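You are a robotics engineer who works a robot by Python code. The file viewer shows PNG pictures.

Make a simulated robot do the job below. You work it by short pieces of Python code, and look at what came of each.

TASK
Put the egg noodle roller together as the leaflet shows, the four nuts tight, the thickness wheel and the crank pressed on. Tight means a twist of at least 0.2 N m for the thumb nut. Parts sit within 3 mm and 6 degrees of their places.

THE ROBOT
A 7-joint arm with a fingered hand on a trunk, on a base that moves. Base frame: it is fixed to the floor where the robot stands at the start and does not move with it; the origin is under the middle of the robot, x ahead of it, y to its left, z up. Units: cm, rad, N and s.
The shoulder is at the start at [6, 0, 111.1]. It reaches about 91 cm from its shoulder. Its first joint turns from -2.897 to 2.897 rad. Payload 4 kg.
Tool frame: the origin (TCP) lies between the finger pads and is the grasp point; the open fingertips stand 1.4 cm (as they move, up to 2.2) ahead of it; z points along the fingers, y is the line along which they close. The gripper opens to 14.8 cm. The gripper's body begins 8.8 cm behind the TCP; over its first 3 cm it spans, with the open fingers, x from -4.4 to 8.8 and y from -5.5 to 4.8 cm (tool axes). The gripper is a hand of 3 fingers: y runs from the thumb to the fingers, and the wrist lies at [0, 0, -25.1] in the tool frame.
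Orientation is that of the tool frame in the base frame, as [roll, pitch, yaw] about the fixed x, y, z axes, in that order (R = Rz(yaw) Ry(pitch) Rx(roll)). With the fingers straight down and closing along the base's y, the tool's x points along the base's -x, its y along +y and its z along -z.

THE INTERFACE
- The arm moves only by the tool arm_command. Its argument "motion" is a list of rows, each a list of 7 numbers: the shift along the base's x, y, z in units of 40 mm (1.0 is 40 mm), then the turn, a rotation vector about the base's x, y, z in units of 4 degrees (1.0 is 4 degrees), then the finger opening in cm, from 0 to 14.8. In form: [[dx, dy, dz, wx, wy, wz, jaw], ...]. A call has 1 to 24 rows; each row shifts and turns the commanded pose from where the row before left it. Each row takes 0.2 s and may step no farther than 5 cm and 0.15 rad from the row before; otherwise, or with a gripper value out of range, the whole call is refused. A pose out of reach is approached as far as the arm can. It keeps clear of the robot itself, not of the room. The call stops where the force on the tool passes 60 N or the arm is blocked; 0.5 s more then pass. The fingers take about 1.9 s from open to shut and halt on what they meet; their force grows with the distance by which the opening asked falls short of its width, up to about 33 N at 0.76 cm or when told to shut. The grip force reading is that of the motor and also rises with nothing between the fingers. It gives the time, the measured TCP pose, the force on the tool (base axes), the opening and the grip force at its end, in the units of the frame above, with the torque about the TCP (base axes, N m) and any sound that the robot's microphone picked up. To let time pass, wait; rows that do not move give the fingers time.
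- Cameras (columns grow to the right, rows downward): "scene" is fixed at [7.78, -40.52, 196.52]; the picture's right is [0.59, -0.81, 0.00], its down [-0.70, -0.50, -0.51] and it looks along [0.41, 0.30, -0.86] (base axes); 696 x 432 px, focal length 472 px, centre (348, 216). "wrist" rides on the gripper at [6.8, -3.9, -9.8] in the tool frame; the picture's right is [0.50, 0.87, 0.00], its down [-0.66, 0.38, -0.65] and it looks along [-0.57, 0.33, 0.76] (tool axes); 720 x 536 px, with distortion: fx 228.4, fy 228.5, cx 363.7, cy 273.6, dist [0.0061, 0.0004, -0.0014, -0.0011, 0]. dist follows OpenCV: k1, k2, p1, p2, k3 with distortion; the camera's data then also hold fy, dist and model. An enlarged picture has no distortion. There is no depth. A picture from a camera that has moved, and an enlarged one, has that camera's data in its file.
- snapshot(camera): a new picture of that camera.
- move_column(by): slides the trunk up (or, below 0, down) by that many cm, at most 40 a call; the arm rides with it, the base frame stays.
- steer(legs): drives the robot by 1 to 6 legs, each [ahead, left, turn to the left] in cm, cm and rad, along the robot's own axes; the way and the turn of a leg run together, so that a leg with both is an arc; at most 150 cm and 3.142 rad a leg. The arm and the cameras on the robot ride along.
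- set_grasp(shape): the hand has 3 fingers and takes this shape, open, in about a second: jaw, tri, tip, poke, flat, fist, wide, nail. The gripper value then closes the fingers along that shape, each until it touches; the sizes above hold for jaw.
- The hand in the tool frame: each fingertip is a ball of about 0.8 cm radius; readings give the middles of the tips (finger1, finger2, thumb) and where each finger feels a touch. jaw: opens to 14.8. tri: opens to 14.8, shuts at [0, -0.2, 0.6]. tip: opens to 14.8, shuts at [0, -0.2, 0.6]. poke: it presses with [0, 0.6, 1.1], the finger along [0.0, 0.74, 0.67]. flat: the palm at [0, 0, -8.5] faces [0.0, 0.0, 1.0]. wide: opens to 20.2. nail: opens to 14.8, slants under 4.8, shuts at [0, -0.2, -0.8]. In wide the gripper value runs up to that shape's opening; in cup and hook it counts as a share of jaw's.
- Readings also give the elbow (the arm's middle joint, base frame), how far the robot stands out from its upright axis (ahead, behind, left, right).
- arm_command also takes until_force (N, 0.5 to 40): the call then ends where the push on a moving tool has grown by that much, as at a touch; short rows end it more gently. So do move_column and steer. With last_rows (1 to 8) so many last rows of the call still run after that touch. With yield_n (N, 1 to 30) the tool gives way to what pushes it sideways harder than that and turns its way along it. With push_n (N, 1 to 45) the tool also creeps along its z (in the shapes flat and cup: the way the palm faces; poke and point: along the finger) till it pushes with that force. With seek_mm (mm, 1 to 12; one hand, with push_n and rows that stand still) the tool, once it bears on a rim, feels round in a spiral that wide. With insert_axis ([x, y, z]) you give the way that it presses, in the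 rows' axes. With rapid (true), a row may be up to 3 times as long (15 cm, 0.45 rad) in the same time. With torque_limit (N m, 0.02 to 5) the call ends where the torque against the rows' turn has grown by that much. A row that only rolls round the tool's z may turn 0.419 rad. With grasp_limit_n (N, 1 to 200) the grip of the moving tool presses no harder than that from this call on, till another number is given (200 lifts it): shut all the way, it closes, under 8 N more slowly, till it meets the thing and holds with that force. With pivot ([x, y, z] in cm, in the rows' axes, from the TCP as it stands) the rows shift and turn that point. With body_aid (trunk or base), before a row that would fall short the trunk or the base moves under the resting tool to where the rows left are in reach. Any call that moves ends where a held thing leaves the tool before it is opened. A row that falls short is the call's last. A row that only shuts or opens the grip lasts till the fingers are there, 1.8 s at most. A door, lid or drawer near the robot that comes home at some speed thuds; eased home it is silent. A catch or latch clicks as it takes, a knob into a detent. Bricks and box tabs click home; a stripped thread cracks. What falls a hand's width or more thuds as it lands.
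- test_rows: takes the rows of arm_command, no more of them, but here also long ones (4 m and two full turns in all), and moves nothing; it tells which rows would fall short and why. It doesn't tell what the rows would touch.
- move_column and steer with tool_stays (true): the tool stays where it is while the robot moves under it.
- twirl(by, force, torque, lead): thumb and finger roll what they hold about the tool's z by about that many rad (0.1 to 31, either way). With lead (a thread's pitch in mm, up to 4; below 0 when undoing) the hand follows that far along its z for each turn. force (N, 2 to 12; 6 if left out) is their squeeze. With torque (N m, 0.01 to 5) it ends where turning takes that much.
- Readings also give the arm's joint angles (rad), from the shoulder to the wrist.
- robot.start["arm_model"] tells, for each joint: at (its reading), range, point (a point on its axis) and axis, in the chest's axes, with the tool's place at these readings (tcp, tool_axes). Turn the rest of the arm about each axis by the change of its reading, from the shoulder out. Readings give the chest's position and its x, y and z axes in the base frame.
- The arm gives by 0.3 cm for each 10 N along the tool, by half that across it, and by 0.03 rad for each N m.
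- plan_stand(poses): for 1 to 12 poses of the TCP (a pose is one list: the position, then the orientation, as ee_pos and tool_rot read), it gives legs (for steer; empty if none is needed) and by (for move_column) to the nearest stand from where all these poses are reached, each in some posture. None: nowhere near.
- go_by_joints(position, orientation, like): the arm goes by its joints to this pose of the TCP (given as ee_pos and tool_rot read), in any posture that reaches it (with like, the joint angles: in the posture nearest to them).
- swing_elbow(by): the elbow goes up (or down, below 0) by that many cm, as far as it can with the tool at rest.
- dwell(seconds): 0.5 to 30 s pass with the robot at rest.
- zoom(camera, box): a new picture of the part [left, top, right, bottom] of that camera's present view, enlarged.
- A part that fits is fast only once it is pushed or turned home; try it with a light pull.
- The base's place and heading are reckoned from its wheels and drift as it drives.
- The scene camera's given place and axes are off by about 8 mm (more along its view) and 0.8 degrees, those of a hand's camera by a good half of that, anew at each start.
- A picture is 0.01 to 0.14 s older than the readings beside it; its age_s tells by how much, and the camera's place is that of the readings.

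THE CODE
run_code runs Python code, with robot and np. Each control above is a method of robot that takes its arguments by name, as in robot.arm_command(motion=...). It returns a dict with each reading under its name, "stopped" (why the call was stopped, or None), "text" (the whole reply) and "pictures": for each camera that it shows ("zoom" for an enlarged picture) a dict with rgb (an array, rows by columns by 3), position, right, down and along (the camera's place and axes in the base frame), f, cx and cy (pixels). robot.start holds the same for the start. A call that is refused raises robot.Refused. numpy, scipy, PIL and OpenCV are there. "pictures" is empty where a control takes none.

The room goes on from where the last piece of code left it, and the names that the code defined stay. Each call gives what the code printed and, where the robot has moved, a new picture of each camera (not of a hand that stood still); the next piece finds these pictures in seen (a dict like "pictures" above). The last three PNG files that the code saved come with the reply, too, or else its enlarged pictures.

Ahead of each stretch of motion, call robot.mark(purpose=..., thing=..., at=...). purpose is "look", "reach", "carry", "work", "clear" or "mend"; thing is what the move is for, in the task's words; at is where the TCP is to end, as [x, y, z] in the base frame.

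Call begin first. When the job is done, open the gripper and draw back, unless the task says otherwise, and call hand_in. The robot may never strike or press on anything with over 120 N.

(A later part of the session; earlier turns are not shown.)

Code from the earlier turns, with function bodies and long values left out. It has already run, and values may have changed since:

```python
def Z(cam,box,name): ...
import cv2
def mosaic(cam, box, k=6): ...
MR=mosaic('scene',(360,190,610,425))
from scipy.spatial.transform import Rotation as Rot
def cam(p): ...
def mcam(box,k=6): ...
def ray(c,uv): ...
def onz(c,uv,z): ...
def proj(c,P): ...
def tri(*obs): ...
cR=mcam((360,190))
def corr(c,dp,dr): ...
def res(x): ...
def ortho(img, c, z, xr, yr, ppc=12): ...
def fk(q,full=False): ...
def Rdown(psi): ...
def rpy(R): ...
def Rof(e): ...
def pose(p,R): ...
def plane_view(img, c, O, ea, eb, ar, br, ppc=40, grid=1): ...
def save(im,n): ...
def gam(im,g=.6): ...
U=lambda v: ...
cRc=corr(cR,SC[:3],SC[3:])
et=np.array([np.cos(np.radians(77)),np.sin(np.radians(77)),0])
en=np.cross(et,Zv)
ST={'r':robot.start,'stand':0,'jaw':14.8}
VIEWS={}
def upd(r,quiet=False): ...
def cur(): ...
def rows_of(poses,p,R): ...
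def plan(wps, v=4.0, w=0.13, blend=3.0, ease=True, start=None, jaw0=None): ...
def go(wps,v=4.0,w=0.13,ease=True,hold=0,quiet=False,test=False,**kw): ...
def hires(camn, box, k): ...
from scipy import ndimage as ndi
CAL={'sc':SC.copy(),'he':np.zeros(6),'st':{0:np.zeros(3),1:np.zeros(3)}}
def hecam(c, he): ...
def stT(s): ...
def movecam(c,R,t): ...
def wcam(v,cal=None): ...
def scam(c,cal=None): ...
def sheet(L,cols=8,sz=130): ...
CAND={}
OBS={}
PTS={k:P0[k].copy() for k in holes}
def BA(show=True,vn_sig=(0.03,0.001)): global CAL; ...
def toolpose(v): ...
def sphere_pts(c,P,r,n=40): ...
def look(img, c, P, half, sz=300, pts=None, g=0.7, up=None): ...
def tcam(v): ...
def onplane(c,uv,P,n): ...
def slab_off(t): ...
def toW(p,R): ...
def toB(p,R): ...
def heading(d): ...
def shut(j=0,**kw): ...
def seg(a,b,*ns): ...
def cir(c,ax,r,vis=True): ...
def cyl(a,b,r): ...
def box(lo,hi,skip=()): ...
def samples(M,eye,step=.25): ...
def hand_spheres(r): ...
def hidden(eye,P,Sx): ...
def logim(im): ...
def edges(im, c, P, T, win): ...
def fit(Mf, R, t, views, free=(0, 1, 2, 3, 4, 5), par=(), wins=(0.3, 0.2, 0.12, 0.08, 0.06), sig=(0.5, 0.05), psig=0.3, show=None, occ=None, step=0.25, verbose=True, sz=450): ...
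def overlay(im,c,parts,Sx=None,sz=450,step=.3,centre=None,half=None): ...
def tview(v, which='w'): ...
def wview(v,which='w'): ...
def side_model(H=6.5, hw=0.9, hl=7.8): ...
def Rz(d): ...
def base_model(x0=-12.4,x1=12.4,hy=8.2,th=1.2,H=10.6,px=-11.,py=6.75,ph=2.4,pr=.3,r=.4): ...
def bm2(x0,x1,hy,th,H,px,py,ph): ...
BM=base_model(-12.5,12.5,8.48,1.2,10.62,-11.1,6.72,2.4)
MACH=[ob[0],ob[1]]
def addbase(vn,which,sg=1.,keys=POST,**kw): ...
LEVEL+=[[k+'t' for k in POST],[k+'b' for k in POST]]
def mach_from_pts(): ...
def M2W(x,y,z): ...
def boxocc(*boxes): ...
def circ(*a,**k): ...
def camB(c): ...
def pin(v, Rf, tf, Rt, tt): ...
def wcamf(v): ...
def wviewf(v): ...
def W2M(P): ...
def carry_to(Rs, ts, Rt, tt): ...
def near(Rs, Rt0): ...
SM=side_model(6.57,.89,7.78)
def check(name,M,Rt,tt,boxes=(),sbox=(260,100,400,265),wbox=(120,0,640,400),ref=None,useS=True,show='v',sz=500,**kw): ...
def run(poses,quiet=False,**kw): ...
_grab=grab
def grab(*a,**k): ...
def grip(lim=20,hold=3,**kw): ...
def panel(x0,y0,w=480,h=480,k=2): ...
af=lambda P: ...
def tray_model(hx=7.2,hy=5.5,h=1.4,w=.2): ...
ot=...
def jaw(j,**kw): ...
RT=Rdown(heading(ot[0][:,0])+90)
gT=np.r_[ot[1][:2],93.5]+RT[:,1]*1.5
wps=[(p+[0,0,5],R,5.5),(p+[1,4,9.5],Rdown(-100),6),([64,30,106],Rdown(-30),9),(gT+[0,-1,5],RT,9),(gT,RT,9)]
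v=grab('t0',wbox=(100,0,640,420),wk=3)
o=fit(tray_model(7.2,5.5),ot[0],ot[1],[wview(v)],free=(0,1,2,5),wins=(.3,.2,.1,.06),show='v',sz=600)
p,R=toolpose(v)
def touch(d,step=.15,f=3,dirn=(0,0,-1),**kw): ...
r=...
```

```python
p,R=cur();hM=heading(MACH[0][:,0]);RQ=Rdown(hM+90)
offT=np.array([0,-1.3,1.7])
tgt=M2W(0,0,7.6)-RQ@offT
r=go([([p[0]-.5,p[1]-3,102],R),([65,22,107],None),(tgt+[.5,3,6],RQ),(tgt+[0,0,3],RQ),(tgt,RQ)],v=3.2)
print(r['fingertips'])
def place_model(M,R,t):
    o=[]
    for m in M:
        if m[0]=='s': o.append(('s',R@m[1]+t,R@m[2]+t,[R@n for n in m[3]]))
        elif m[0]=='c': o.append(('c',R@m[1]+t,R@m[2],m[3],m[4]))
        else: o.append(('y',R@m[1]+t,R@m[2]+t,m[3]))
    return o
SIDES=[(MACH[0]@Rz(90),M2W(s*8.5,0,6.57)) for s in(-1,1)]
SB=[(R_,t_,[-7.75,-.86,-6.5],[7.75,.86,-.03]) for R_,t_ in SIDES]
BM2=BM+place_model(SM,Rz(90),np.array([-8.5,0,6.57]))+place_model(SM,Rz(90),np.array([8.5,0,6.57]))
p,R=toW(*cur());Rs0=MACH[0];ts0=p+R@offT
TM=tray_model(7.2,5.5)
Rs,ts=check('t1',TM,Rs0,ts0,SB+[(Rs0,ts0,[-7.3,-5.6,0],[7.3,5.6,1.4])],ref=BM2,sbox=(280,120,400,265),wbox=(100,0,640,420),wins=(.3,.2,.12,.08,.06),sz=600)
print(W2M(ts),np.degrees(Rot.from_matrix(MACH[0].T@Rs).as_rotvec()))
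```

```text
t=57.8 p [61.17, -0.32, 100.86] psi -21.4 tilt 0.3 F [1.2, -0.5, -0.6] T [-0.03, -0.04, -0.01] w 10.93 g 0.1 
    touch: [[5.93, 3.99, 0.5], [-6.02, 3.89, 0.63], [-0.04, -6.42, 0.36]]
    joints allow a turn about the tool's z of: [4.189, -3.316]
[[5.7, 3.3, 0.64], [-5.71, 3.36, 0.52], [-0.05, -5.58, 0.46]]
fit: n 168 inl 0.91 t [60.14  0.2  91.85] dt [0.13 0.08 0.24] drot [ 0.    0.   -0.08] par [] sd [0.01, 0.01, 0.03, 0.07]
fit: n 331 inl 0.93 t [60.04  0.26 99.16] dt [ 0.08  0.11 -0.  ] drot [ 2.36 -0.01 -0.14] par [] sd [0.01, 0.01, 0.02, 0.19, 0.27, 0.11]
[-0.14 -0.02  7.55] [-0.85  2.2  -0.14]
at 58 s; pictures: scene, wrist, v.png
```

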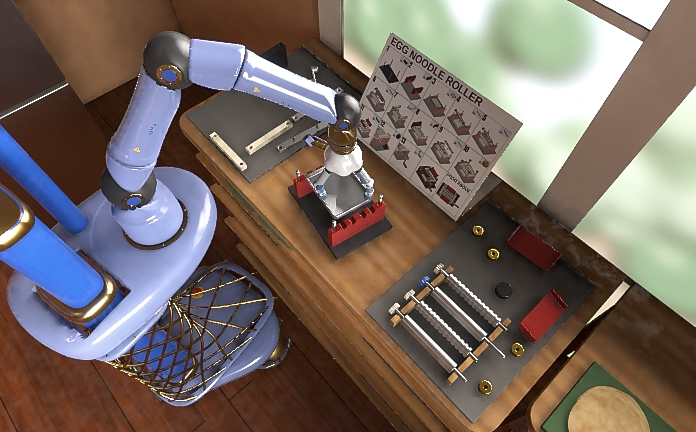

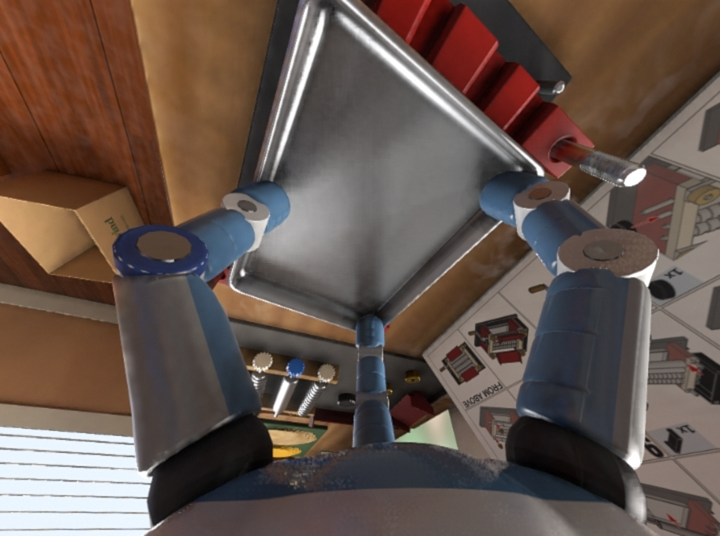

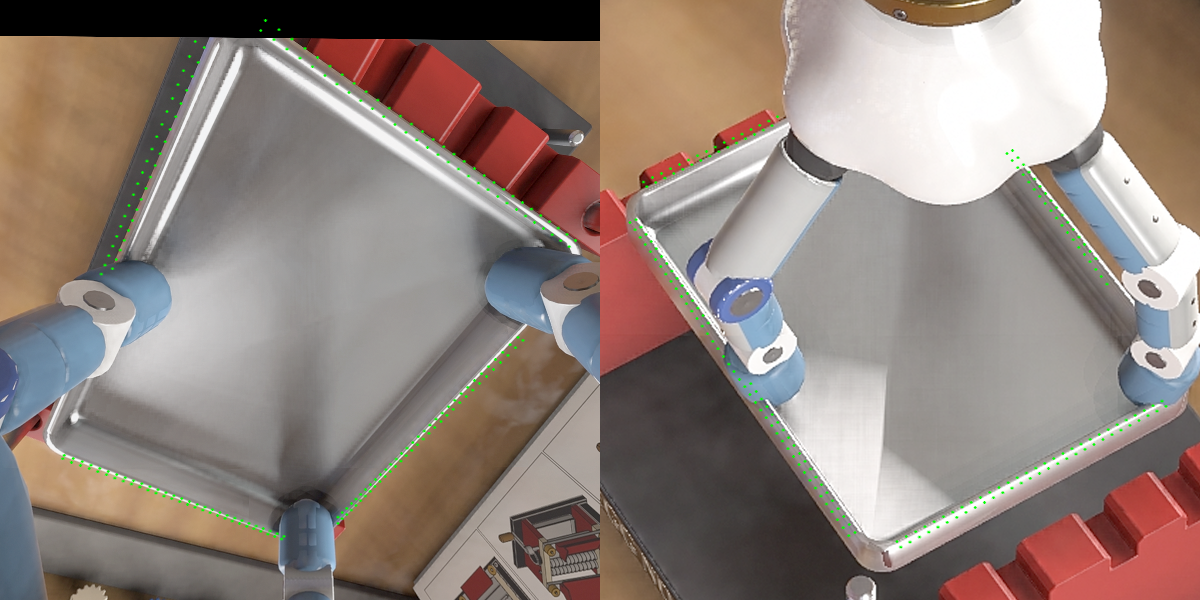

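```python
def mtop(v,which,z,xr,yr,ppc=40,g=.8,grid=1):
    im,c=(v['wi'],wcamf(v)) if which=='w' else (v['si'],scam(v['sc']))
    return plane_view(gam(im,g),c,M2W(0,0,z),MACH[0][:,0],MACH[0][:,1],xr,yr,ppc,grid)
v=VIEWS['t1']
save(np.hstack([mtop(v,w,8.9,(-9,9),(-7,7),40) for w in 'ws']),'v')
```

```text
at 58 s; pictures: v.png
```

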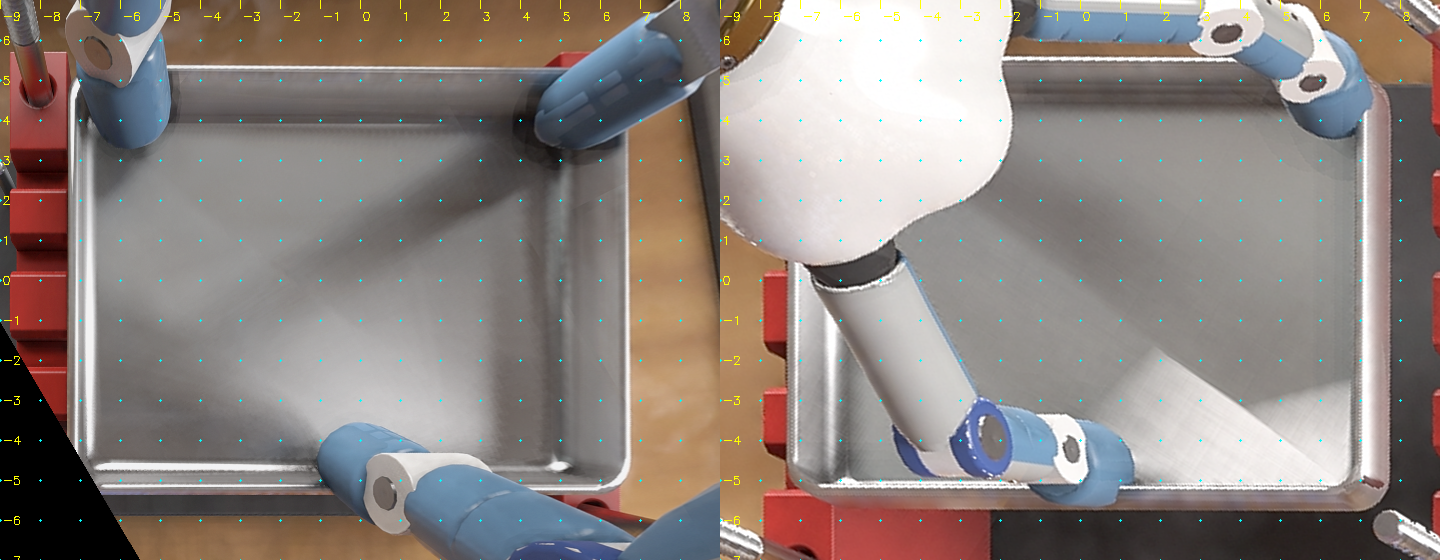

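```python
p,R=cur();pn=p+MACH[0]@[.16,-.1,0]
dz=np.cumsum([.3,.4,.5]+[1]*5+[.5,.3,.2,.2,.2,.2,.2])
r=run([(pn-[0,0,d],R,11.4) for d in dz],until_force=3);print(r['fingertips'])
v=grab('t2',wbox=(100,0,640,420),wk=3,sbox=(280,120,400,265))
Rf,tf=fit(BM2,MACH[0],MACH[1],[wview(v)],step=.2,occ=boxocc(*SB,(MACH[0],MACH[1],[-7.3,-5.6,0],[7.3,5.6,1.4])),free=(0,1,2,5));pin(v,Rf,tf,*MACH)
save(np.hstack([mtop(v,w,1.42,(-9,9),(-7,7),40) for w in 'ws']),'v')
```

```text
t=62.1 p [61.22, -0.64, 93.75] psi -21.3 tilt 0.3 F [-0.1, 0.3, 0.3] T [-0.11, -0.03, 0.03] w 10.98 g 0.1 STOP: stopped in row 13: the force on the tool changed by as much as was asked; the commanded pose now lies on the row's line, as far along as the tool got
    touch: [[5.92, 4.03, 0.49], [-5.93, 4.03, 0.63], [-0.01, -6.28, 0.41]]
    joints allow a turn about the tool's z of: [4.189, -3.316]
[[5.7, 3.3, 0.64], [-5.71, 3.36, 0.52], [-0.05, -5.58, 0.46]]
fit: n 147 inl 0.84 t [60.07  0.24 91.7 ] dt [0.07 0.12 0.09] drot [ 0.    0.   -0.48] par [] sd [0.01, 0.01, 0.02, 0.09]
at 62 s; pictures: scene, wrist, v.png
```

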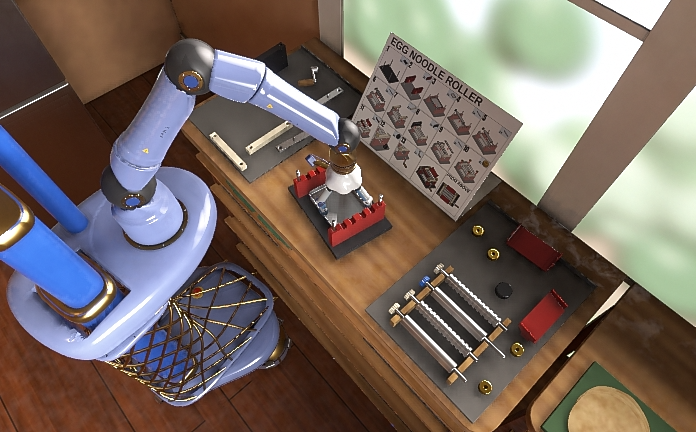

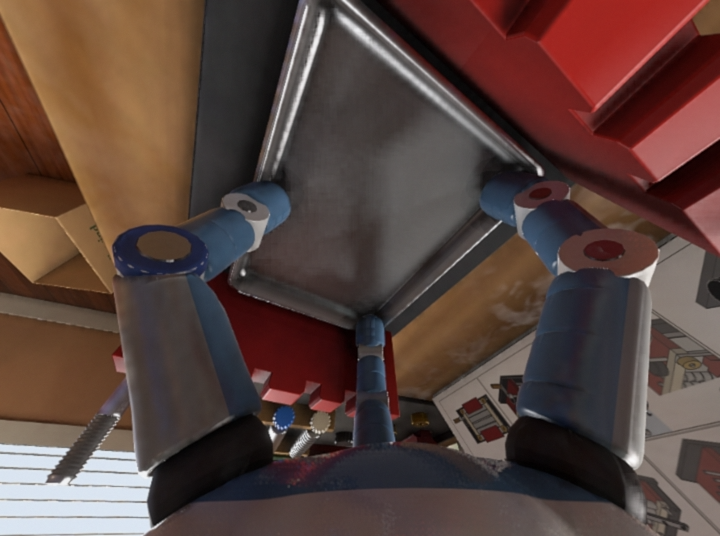

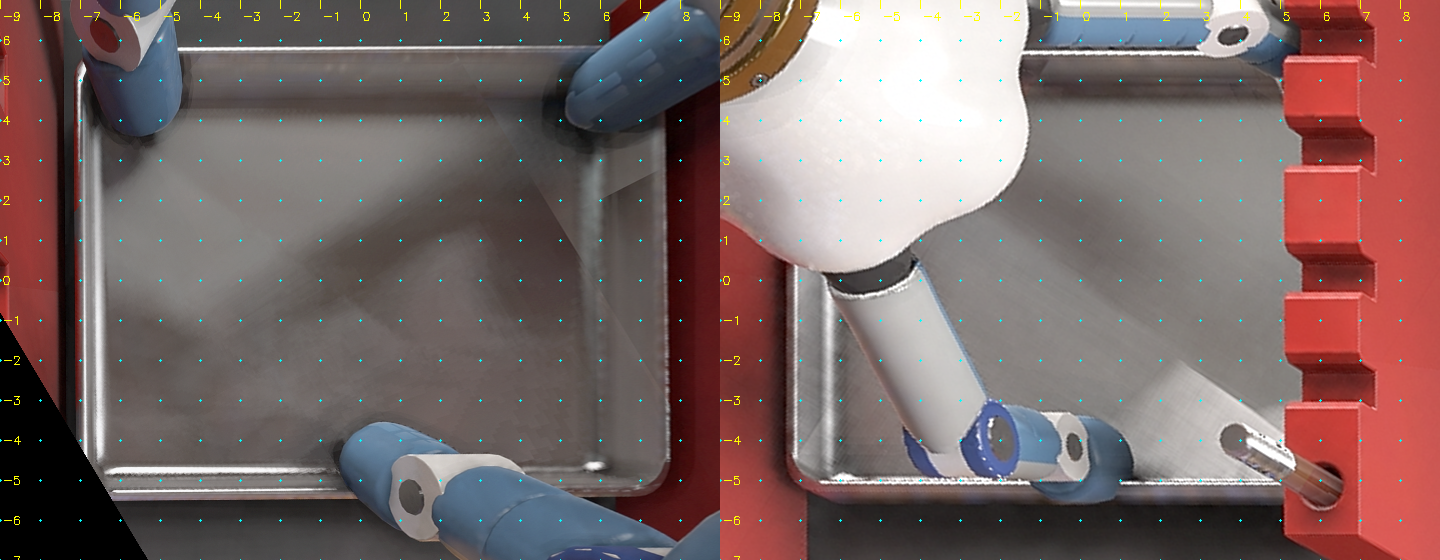

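```python
p,R=cur();d=MACH[0]@[-.04,-.16,0]
r=run([(p+d,R,11.4),(p+d-[0,0,.15],R,11.4),(p+d-[0,0,.3],R,11.4)],until_force=5)
robot.mark(purpose='clear',thing='tray',at=[61,-1,106])
p,R=cur()
r=run([(p,R,10.0),(p,R,9.0)]+plan([(p+[0,0,4],R,8),(p+[-1,-1,12.5],R,6)],v=3.5,jaw0=9.0)[0])
v=grab('t3',wbox=(100,0,640,420),wk=3,sbox=(280,120,400,265))
Rf,tf=fit(BM2,MACH[0],MACH[1],[wview(v)],step=.2,occ=boxocc(*SB,(MACH[0],MACH[1],[-7.3,-5.6,0],[7.3,5.6,1.4])),free=(0,1,2,5));pin(v,Rf,tf,*MACH)
save(np.hstack([mtop(v,w,1.42,(-9,9),(-7,7),40) for w in 'ws']),'v')
```

```text
t=63.5 p [60.98, -0.39, 93.73] psi -21.2 tilt 0.3 F [0.9, 0.4, 1.3] T [-0.02, -0.03, 0.0] w 10.96 g 0.0 STOP: stopped in row 3: the force on the tool changed by as much as was asked; the commanded pose now lies on the row's line, as far along as the tool got
    touch: [[5.9, 3.99, 0.46], [-6.0, 4.0, 0.63], [0.07, -6.31, 0.38]]
    joints allow a turn about the tool's z of: [4.189, -3.316]
t=66.2 p [59.85, -1.4, 106.11] psi -21.2 tilt 0.5 F [-0.5, -0.2, 0.2] T [0.01, 0.0, -0.02] w 5.72 g 0.1 
    joints allow a turn about the tool's z of: [4.189, -2.618]
fit: n 388 inl 0.94 t [60.18  0.09 91.74] dt [ 0.18 -0.04  0.13] drot [0.   0.   0.07] par [] sd [0.01, 0.01, 0.02, 0.05]
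at 66 s; pictures: scene, wrist, v.png
```

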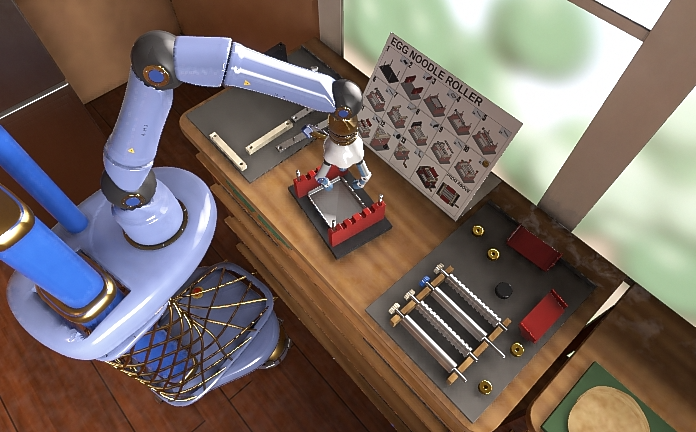

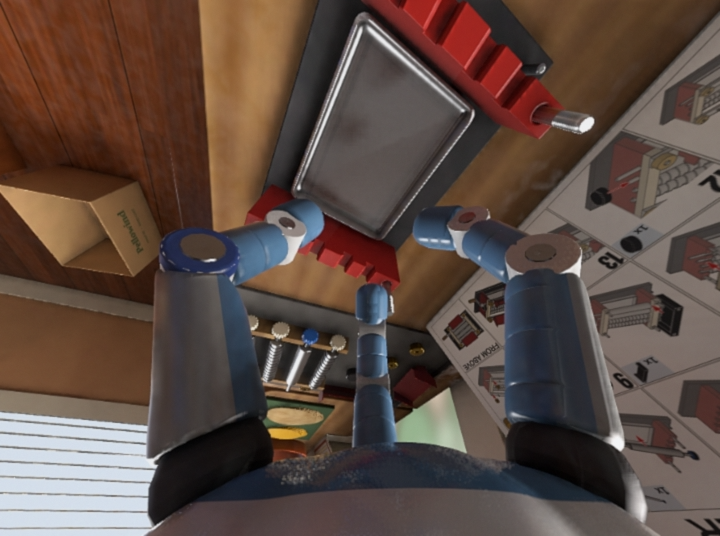

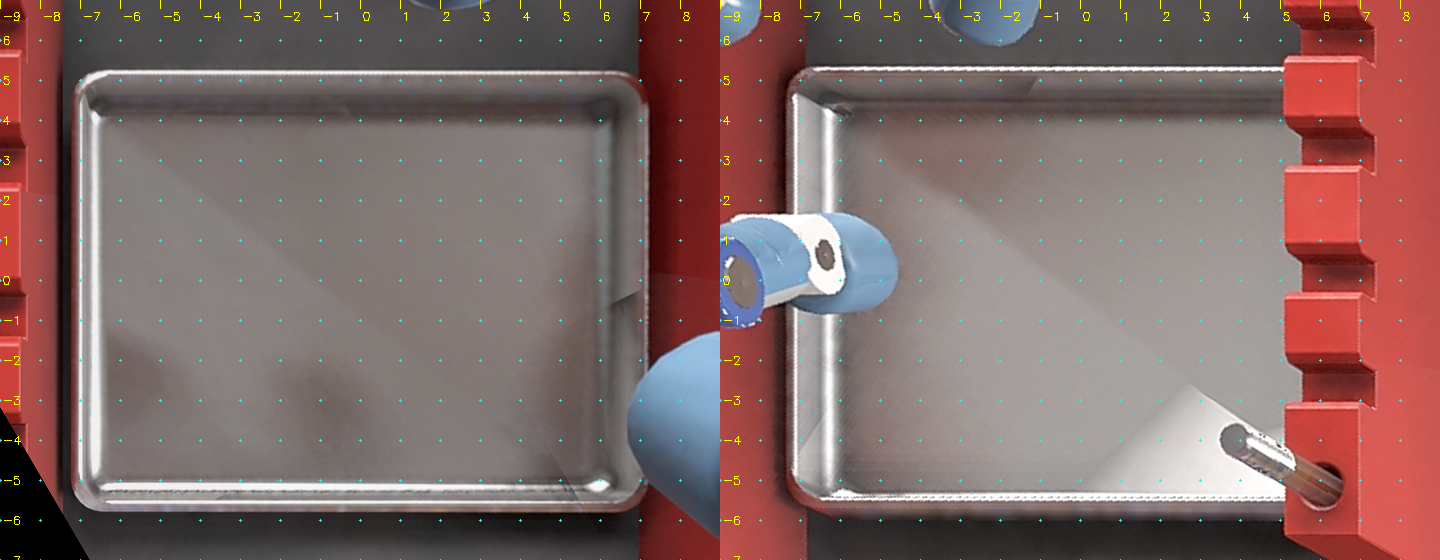

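```python
BM=base_model(-12.5,12.5,8.48,1.5,10.62,-11.1,6.72,2.4)
BM2=BM+place_model(SM,Rz(90),np.array([-8.5,0,6.57]))+place_model(SM,Rz(90),np.array([8.5,0,6.57]))
oc=boxocc(*SB,(MACH[0],MACH[1],[-7.3,-5.6,0],[7.3,5.6,1.4]))
fit(BM2,MACH[0],MACH[1],[wview(v,'s')],step=.2,occ=oc,free=(0,1,2,5))
def prof(v,which,z,x0,x1,y0,y1):
    im=mtop(v,which,z,(x0,x1),(y0,y1),100,1.0,0).astype(float).mean((1,2));ys=y1-np.arange(len(im))/100
    g=np.gradient(ndi.gaussian_filter1d(im,2));i=[k for k in range(1,len(g)-1) if abs(g[k])>abs(g[k-1]) and abs(g[k])>=abs(g[k+1]) and abs(g[k])>.25*np.abs(g).max()]
    return [(round(ys[k],2),round(g[k],1)) for k in i]
for w in 'ws':
    print(w,'far rim',prof(v,w,1.4,0,4,4.8,5.9),'near rim',prof(v,w,1.4,-3,3,-6.1,-5.2))
    print(w,'plate far',prof(v,w,0,1,4,8,9),'near',prof(v,w,0,-3,3,-9,-8))
im,c=hires('wrist',(440,40,640,200),5);save(im,'v')
```

```text
fit: n 880 inl 0.86 t [59.98  0.06 91.82] dt [-0.02 -0.07  0.21] drot [ 0.    0.   -0.02] par [] sd [0.05, 0.04, 0.11, 0.05]
w far rim [(np.float64(5.25), np.float64(24.1)), (np.float64(5.16), np.float64(-18.4))] near rim [(np.float64(-5.24), np.float64(-17.9)), (np.float64(-5.5), np.float64(20.4)), (np.float64(-5.58), np.float64(-19.1)), (np.float64(-5.79), np.float64(-13.0))]
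w plate far [(np.float64(8.93), np.float64(-0.1)), (np.float64(8.78), np.float64(-0.1)), (np.float64(8.7), np.float64(-0.1)), (np.float64(8.56), np.float64(-0.1)), (np.float64(8.45), np.float64(-0.1)), (np.float64(8.28), np.float64(0.0)), (np.float64(8.2), np.float64(0.0)), (np.float64(8.05), np.float64(0.1))] near [(np.float64(-8.36), np.float64(-5.2)), (np.float64(-8.48), np.float64(2.9))]
s far rim [(np.float64(5.35), np.float64(31.3)), (np.float64(5.25), np.float64(-25.4))] near rim [(np.float64(-5.31), np.float64(14.7)), (np.float64(-5.39), np.float64(-6.9)), (np.float64(-5.5), np.float64(-24.7))]
s plate far [(np.float64(8.5), np.float64(-4.0)), (np.float64(8.41), np.float64(-2.1))] near [(np.float64(-8.34), np.float64(-7.4)), (np.float64(-8.45), np.float64(-5.0)), (np.float64(-8.53), np.float64(11.0)), (np.float64(-8.59), np.float64(-3.6))]
at 66 s; pictures: v.png
```

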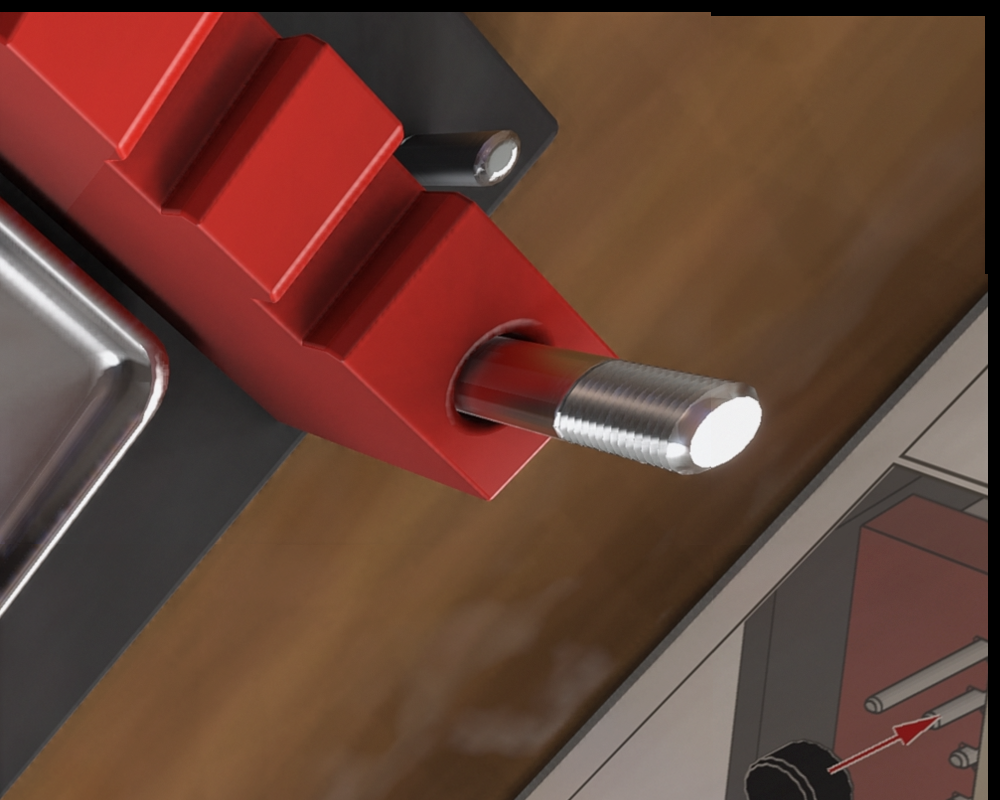

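```python
robot.mark(purpose='reach',thing='drive roller',at=[52.5,-39.5,94])
x,y,h=ST['r']['robot x, y, heading'];print(x,y,h)
d=Rz(-np.degrees(h))@[15.0-x,2.0-y,0]
r=upd(robot.steer(legs=[[float(d[0]),float(d[1]),0]]));ST['stand']=2;CAL['st'][2]=np.zeros(3);print(r['robot x, y, heading'],r['joint angles'])
v=grab('r0',wbox=(0,0,720,420),wk=3,sbox=(360,190,610,425))
save(v['wi'][::2,::2],'v')
```

```text
21.93 33.25 0.004
t=68.8 p [53.03, -32.42, 106.0] psi -20.8 tilt 0.6 F [-0.5, 0.1, -0.1] T [0.05, -0.03, -0.01] w 6.0 g 0.0 
[14.71, 2.27, 0.004] [0.557, 0.415, -0.36, 1.59, 0.15, 1.171, -0.574]
at 69 s; pictures: scene, wrist, v.png
```

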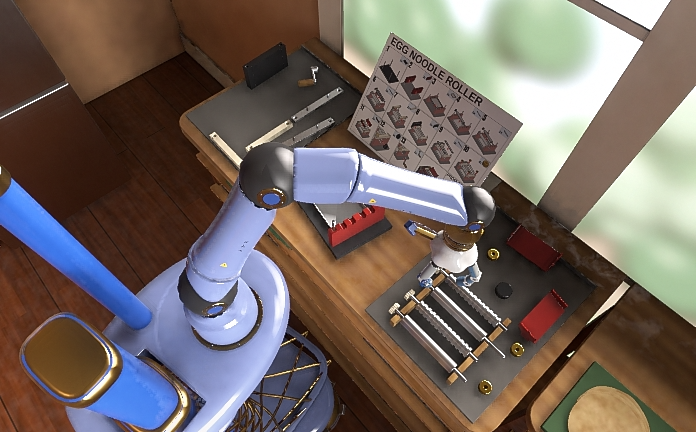

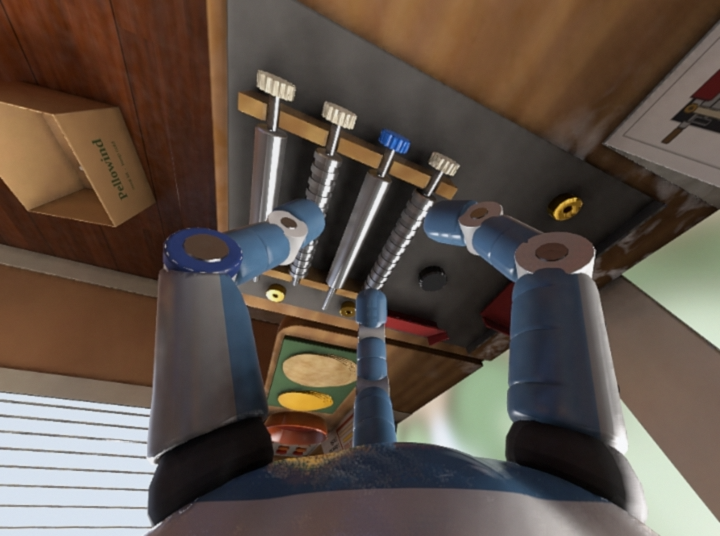

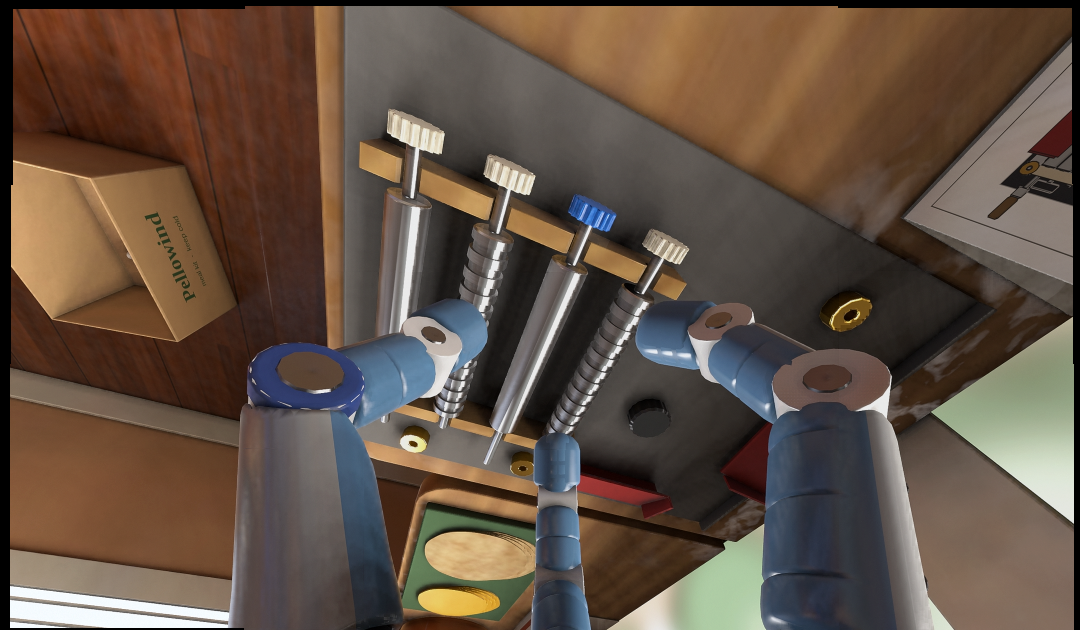

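```python
VIEWS['sR']={'si':MR,'sc':dict(cR,cx=cR['cx']-.5,cy=cR['cy']-.5)};cs=scam(VIEWS['sR']['sc']);L=[]
v=VIEWS['r0']
for k,uv in{'nut1':(707,242),'nut2':(800,383),'nut3':(944,957),'nut4':(753,1182),'wheel':(864,600)}.items():
    z=92.3 if k!='wheel' else 92.6;rad=1.27 if k!='wheel' else 1.62
    u1,Q,pv=circ(MR,cs,onz(cs,uv,z),rad,.4);L.append((k,pv));PTS[k]=Q;OBS['sR','s',k]=(u1,1.5)
    u2,Q2,pv=circ(v['wi'],wcam(v),Q,rad,1.2,30);L.append((k,pv));CAND['r0',k]=u2;print(k,Q,Q2-Q)
save(sheet(L,10,140),'v')
im=v['wi'];save(np.vstack([cv2.resize(im[190:450,680:1080],None,fx=2,fy=2),cv2.resize(im[400:660,1080:1480],None,fx=2,fy=2)]),'v2')
```

```text
nut1 [ 74.68 -32.89  92.3 ] [0.09 0.58 0.  ]
nut2 [ 71.03 -39.11  92.3 ] [ 1.21 -1.12  0.  ]
nut3 [ 53.03 -54.28  92.3 ] [0.38 0.75 0.  ]
nut4 [ 41.77 -52.29  92.3 ] [0.38 0.54 0.  ]
wheel [ 64.25 -45.47  92.6 ] [0.03 0.58 0.  ]
at 69 s; pictures: v.png, v2.png
```

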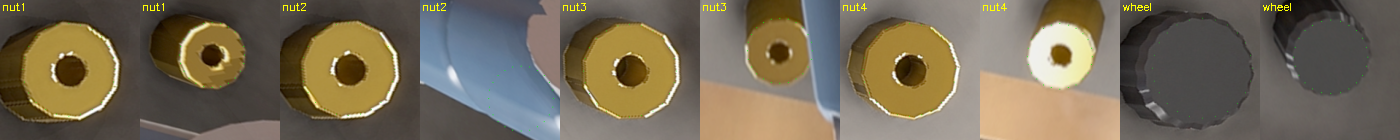

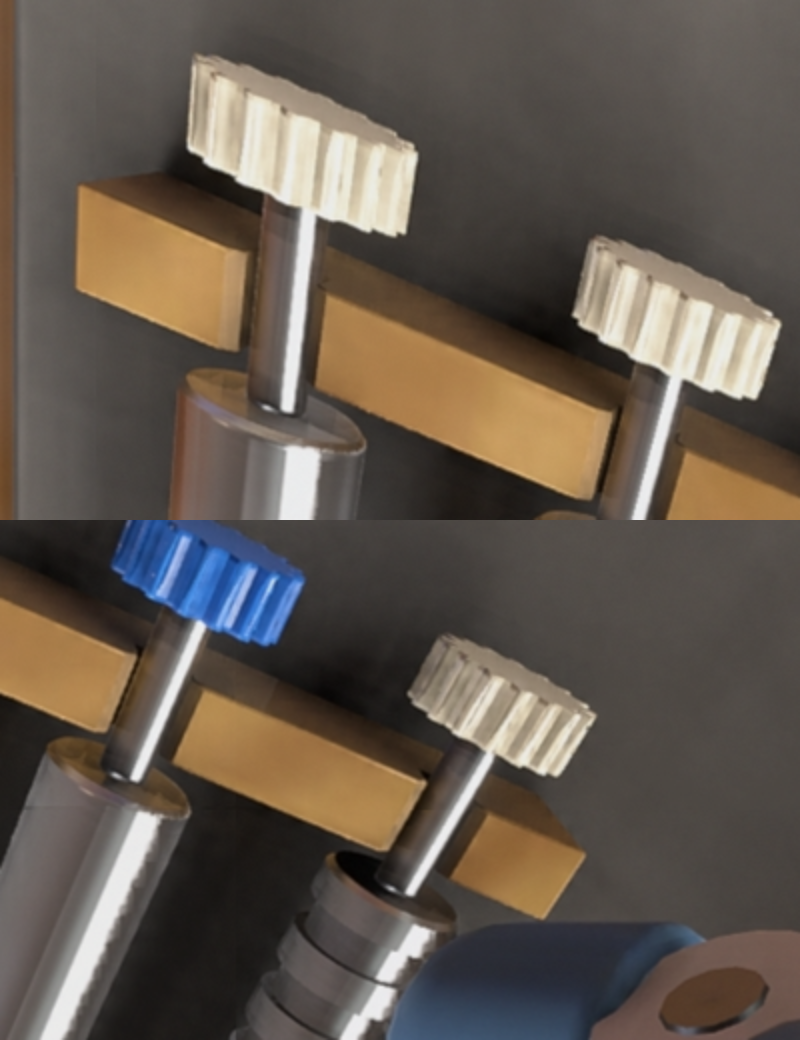

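```python
for k in('nut1','nut3','nut4','wheel'): OBS['r0','w',k]=(CAND['r0',k],1.5)
for kk in[k for k in OBS if k[2]=='nut2']: OBS.pop(kk)
def orth2px(x,y): return proj(cRc,np.array([50,-39,93.2])-et*(x/40-14)+en*(12-y/40))
for k,so,wo in(('rk1',(208,915),(719,283)),('rk2',(253,915),(718.5,334.5)),('rk3',(203,113),(1372.5,567.5)),('rk4',(250,113),(1352,599.5))):
    OBS['sR','s',k]=(orth2px(*so),1.5);OBS['r0','w',k]=(np.array(wo),1.5);PTS[k]=onz(cs,orth2px(*so),93.4)
LEVEL+=[['rk1','rk2','rk3','rk4'],['nut1','nut3','nut4']]
M_keep=[MACH[0].copy(),MACH[1].copy()]
BA(vn_sig=(.08,.002));mach_from_pts()
for k in('nut1','nut3','nut4','wheel','rk1','rk2','rk3','rk4'):print(k,PTS[k],end='; ')
```

```text
sL s 14 rms px 0.54 [] 
a0 w 21 rms px 0.90 [('cover_2', [-1.1, -4.0])] (array([-0.02,  0.02,  0.03]), array([ 0.04, -0.04, -0.02]))
a1 w 12 rms px 0.64 [] (array([-0.03, -0.02, -0.04]), array([0.04, 0.11, 0.04]))
s2 w 12 rms px 1.39 [('sideA_2', [-6.3, -0.0])] (array([0.01, 0.03, 0.01]), array([ 0.02, -0.01, -0.01]))
a2 w 6 rms px 0.66 [] (array([ 0.04, -0.05,  0.04]), array([-0.02, -0.04,  0.01]))
sB s 8 rms px 0.28 [] 
s1 w 8 rms px 0.40 [] (array([-0.01, -0.03, -0.01]), array([-0.01, -0.02,  0.01]))
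a4 w 7 rms px 0.85 [] (array([ 0.01,  0.05, -0.04]), array([ 0.01, -0.  , -0.  ]))
sR s 8 rms px 0.51 [] 
r0 w 8 rms px 0.59 [] (array([-0., -0., -0.]), array([-0.03, -0.02, -0.  ]))
scene [0.08 0.17 0.02] [ 0.13 -0.6   0.29] +- [0.24 0.23 0.34] [0.09 0.1  0.19]
he [-0.5   0.27  0.24] [-0.4   0.14 -0.32] +- [0.09 0.2  0.23] [0.08 0.15 0.16]
{0: (array([-0.25,  0.25]), np.float64(0.14)), 1: (array([0., 0.]), np.float64(0.0)), 2: (array([-0.07, -0.42]), np.float64(-0.27))}
machine [59.99  0.12 91.61] -111.2920262764933 H 10.666475846508035
nut1 [ 74.78 -32.9   92.09]; nut3 [ 53.07 -54.29  92.09]; nut4 [ 41.76 -52.31  92.09]; wheel [ 64.16 -45.48  92.51]; rk1 [ 41.73 -28.04  93.55]; rk2 [ 41.5  -29.17  93.55]; rk3 [ 61.32 -32.25  93.55]; rk4 [ 61.09 -33.38  93.55];
at 69 s; pictures: none, as the robot has not moved
```

```python
XA=np.array([1.,0,0])
def roller_model(end=13.2,hl=7.5,Rr=1.2,rs=.4,g0=-10.1,cut=False):
    M=[cyl([g0+.1,0,0],[-hl-.05,0,0],rs),cyl([hl+.1,0,0],[end-.15,0,0],rs),
       cir([-hl,0,0],-XA,Rr-.03,'rim'),cir([hl,0,0],XA,Rr-.03,'rim'),cir([end-.05,0,0],XA,rs-.04,'rim'),cir([-hl,0,0],-XA,rs,'nearvis'),cir([hl,0,0],XA,rs,'nearvis')]
    M=M[:5]
    if cut: M+=[cyl([x-.22,0,0],[x+.22,0,0],Rr) for x in np.linspace(-7.2,7.2,13)]
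    else: M.append(cyl([-hl+.2,0,0],[hl-.2,0,0],Rr))
    return M
def rocc(*rs):
    # what roller bodies and gears hide: list of (R,t)
    def f(eye,P):
        h=np.zeros(len(P),bool)
        for R,t in rs:
            e=R.T@(eye-t);D=(P-t)@R-e;Ln=np.linalg.norm(D,axis=1)
            for x0,x1,rad in((-7.42,7.42,1.1),(-11.15,-10.05,1.35)):
                a=(D[:,1:]**2).sum(1);b=D[:,1:]@e[1:];c=e[1:]@e[1:]-rad**2;dd=b*b-a*c;ok=dd>0;q=np.sqrt(np.maximum(dd,0))
                t0=(-b-q)/a;t1=(-b+q)/a;Dx=np.where(np.abs(D[:,0])<1e-9,1e-9,D[:,0]);u0=(x0-e[0])/Dx;u1=(x1-e[0])/Dx
                t0=np.maximum(t0,np.minimum(u0,u1));t1=np.minimum(t1,np.maximum(u0,u1));h|=ok&(t0<t1)&(t0<1-.1/Ln)
        return h
    return f
def anyocc(*fs): return lambda e,P:np.any([f(e,P) for f in fs],0)
cs=scam(VIEWS['sR']['sc']);v=VIEWS['r0']
hr=heading(PTS['rk3']-PTS['rk1'])-90;print(hr)
ROL={}
for k,(yy,end,cut) in{'R1':(415,13.2,False),'R2':(815,11.1,False),'C1':(616,9.85,True),'C2':(216,9.85,True)}.items():
    t=onz(cs,orth2px(574,yy),93.1);R=Rz(hr)
    if k=='R1':
        o=fit(lambda e,h,r_,g:roller_model(e,h,r_,g),R,t,[wview(v),(MR,cs,None)],free=(0,1,2,5),par=(end,7.5,1.2,.4),psig=.1,occ=rocc((R,t)),step=.15,show='v',sz=600)
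    else: o=fit(roller_model(end,cut=cut),R,t,[wview(v),(MR,cs,None)],free=(0,1,2,5),occ=rocc((R,t)),step=.15)
    ROL[k]=dict(R=o[0],t=o[1],end=end,cut=cut);print(k,heading(o[0][:,0]))
```

```text
-102.11904768709327
fit: n 741 inl 0.97 t [ 52.08 -39.64  93.18] dt [-0.07  0.01  0.08] drot [ 0.    0.   -0.02] par [13.21  7.47  1.26  0.36] sd [0.01, 0.02, 0.03, 0.06, 0.08, 0.01, 0.01, 0.01]
R1 -102.13545177949416
fit: n 466 inl 0.95 t [ 42.34 -37.56  93.1 ] dt [-0.02 -0.08  0.  ] drot [0.   0.   0.08] par [] sd [0.01, 0.01, 0.03, 0.11]
R2 -102.03555550191513
fit: n 267 inl 0.91 t [ 47.18 -38.59  93.09] dt [-0.05 -0.03 -0.01] drot [ 0.  0. -0.] par [] sd [0.02, 0.02, 0.05, 0.12]
C1 -102.11918868729508
fit: n 311 inl 0.97 t [ 57.03 -40.75  92.93] dt [ 0.01 -0.03 -0.17] drot [ 0.    0.   -0.08] par [] sd [0.03, 0.02, 0.07, 0.15]
C2 -102.19722796934181
at 69 s; pictures: v.png
```

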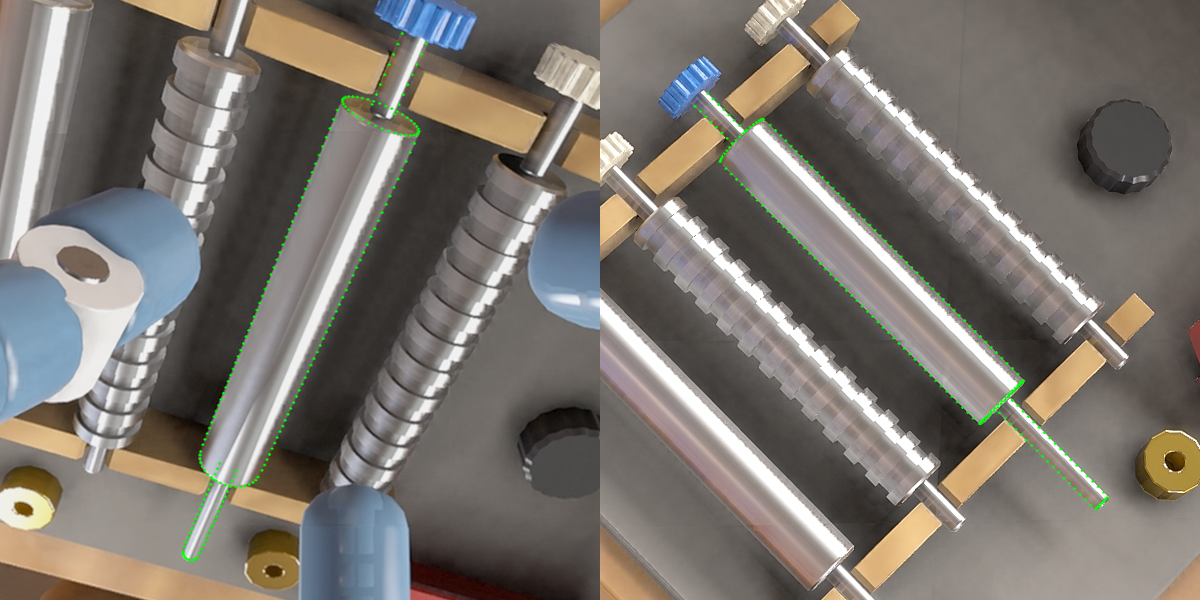

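```python
ps=[];Rs_=[]
for vn,v in VIEWS.items():
    if 'r' in v and 'wc' in v:
        p,R=np.array(v['r']['ee_pos']),Rof(v['r']['tool_rot']);ps.append(R.T@(v['wc']['position']-p));Rs_.append(R.T@camB(v['wc']))
print(np.mean(ps,0),np.std(ps,0),len(ps))
CTp=np.clip(np.mean(ps,0),[6.75,-3.95,-9.85],[6.85,-3.85,-9.75]);CTR=Rot.from_matrix(np.array(Rs_)).mean().as_matrix()
def toolB(v):
    p,R=np.array(v['r']['ee_pos']),Rof(v['r']['tool_rot'])
    if 'wc' not in v: return p,R
    R2=camB(v['wc'])@CTR.T;Rm_=Rot.from_matrix(np.array([R,R2])).mean().as_matrix()
    return (p+v['wc']['position']-Rm_@CTp)/2,Rm_
def toolpose(v,cal=None):
    cal=cal or CAL;Rs,t=stT(cal['st'][v['stand']]);p,R=toolB(v);return Rs@p+t,Rs@R
def wcam(v,cal=None):
    cal=cal or CAL;c=dict(v['wc'])
    if 'r' in v:
        if 'tb' not in v: v['tb']=toolB(v)
        p,R=v['tb'];c['position']=p+R@CTp;c['right'],c['down'],c['along']=(R@CTR).T
    return movecam(hecam(c,cal['he']),*stT(cal['st'][v['stand']]))
def toolf(v):
    p,R=toolpose(v)
    if 'fix' in v: dR,dt=v['fix'];p,R=dR@p+dt,dR@R
    return p,R
def rel(v,pw,Rw):
    # the pose to ask for, so that the tool gets from where view v shows it to (pw,Rw) in the world
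    p,R=toolf(v);pc,Rc=cur();S_=stT(CAL['st'][ST['stand']])[0]
    return pc+S_.T@(np.array(pw,float)-p),S_.T@Rw@R.T@S_@Rc
def carry_to(Rs,ts,Rt,tt,v=None):
    v=v or LAST[0];p,R=toolf(v);dR=Rt@Rs.T;return rel(v,tt+dR@(p-ts),dR@R)
LAST=[None]
def grab(*a,**k):
    v=_grab(*a,**k);save(np.zeros((8,8,3),np.uint8),'v');LAST[0]=v;return v
def RM(k): return roller_model(ROL[k]['end'],7.48,1.25,.38,cut=ROL[k]['cut'])
def roller_grasp(R,t,cx,y=-1.07):
    Rg=Rdown(heading(R[:,0])+90);return t+R[:,0]*cx-Rg[:,1]*y+[0,0,.5],Rg
for k in ROL: ROL[k]['t'][2]=93.13
def reach_roller(k,cx,via=()):
    g,Rg=roller_grasp(ROL[k]['R'],ROL[k]['t'],cx);pb,Rb=toB(g,Rg)
    robot.mark(purpose='reach',thing={'R1':'drive roller','R2':'second roller'}.get(k,'cutter'),at=pb.tolist())
    go(list(via)+[(pb+[0,0,6],Rb,5.3),(pb+[0,0,3.2],Rb,5.3)],v=4)
    v=grab(k+'h',wbox=(180,0,600,400),wk=3)
    R,t=fit(RM(k),ROL[k]['R'],ROL[k]['t'],[wview(v)],free=(0,1,2,5),occ=rocc(*[(x['R'],x['t']) for x in ROL.values()]),step=.15,sig=(.15,.01),show='v')
    print(ST['r']['fingertips']);return v,R,t
v,R,t=reach_roller('R1',-.15)
```

```text
[ 6.77 -3.93 -9.78] [0.1  0.12 0.08] 15
t=70.3 p [53.52, -39.08, 96.85] psi -11.8 tilt 0.2 F [0.3, 0.6, 0.3] T [0.0, -0.04, 0.0] w 5.38 g 0.1 
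    joints allow a turn about the tool's z of: [4.363, -2.967]
fit: n 338 inl 0.91 t [ 52.2  -39.67  93.33] dt [ 0.12 -0.03  0.2 ] drot [ 0.    0.   -0.03] par [] sd [0.01, 0.01, 0.02, 0.05]
[[3.04, 1.64, 0.6], [-2.9, 1.71, 0.59], [-0.01, -3.51, 0.5]]
at 70 s; pictures: scene, wrist, v.png
```

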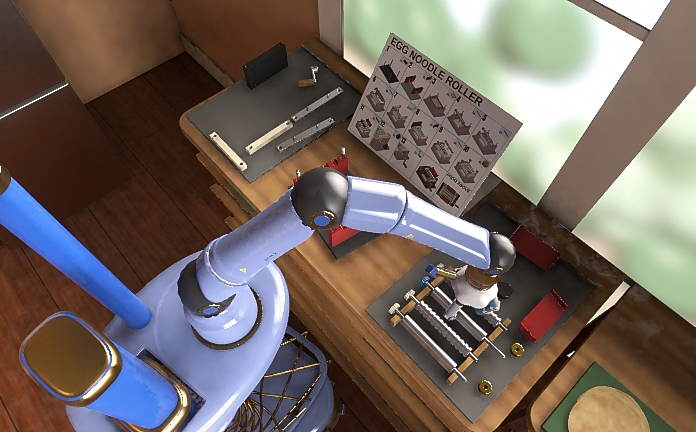

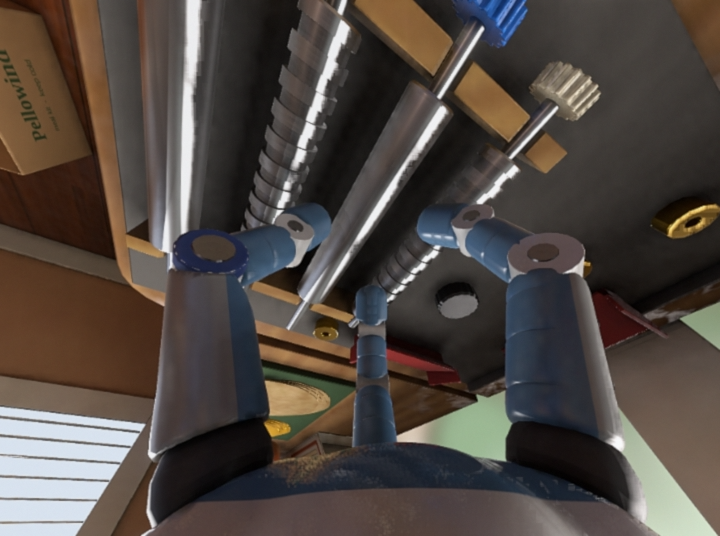

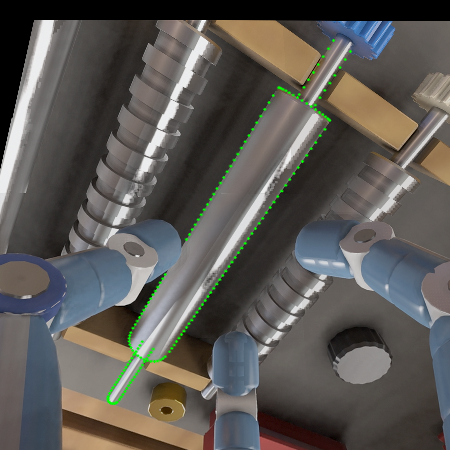

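```python
def pick_roller(v,R,t,cx,lim=25):
    g,Rg=roller_grasp(R,t,cx);pn,Rn=rel(v,g,Rg)
    r=run([(pn+[0,0,d],Rn,5.2) for d in(2.4,1.5,.8,.3,0)],until_force=5)
    if r['stopped']: return r
    r=upd(robot.arm_command(motion=[[*map(float,Rn[:,1]*.15/4),0,0,0,4.6]]+[[0,0,0,0,0,0,0]]*5,grasp_limit_n=lim));ST['jaw']=0;print(r['fingertips'])
    return r
r=pick_roller(v,R,t,-.15)
if not r['stopped']:
    robot.mark(purpose='carry',thing='drive roller',at=[57.4,1.3,98.3])
    p,Rc=cur();r=run([(p+[0,0,d],Rc,0) for d in(.3,1,2,3.2,4,4,4)]);print(r['fingertips'])
```

```text
t=72.1 p [53.37, -39.39, 93.82] psi -11.8 tilt 0.2 F [-1.5, -0.1, 1.9] T [0.0, -0.07, 0.02] w 5.29 g 0.1 
    touch: [[3.65, 2.83, -0.03], [-3.67, 2.82, -0.04], -]
    joints allow a turn about the tool's z of: [4.363, -2.967]
t=74.0 p [53.31, -39.46, 93.89] psi -12.0 tilt 0.4 F [-4.9, 0.8, 1.7] T [0.0, 0.03, 0.0] w 3.53 g 24.7 
    mean force: [-5.93, 1.46, 1.84]
    touch: [[0.3, 0.39, 0.36], [-0.27, 0.38, 0.37], [0.02, -2.17, 0.48]]
    joints allow a turn about the tool's z of: [4.363, -2.967]
[[0.59, 0.79, -0.01], [-0.67, 0.79, -0.21], [0.01, -2.66, 0.53]]
t=75.6 p [53.74, -39.35, 97.67] psi -11.9 tilt 0.2 F [-0.7, -0.4, -3.4] T [-0.01, -0.01, 0.01] w 3.45 g 25.3 
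    mean force: [0.19, 0.08, -3.23]
    touch: [[0.34, 0.43, 0.43], [-0.25, 0.39, 0.5], [0.03, -2.24, 0.61]]
    joints allow a turn about the tool's z of: [4.363, -2.967]
[[0.59, 0.79, -0.01], [-0.58, 0.82, 0.0], [0.03, -2.67, 0.47]]
at 76 s; pictures: scene, wrist
```

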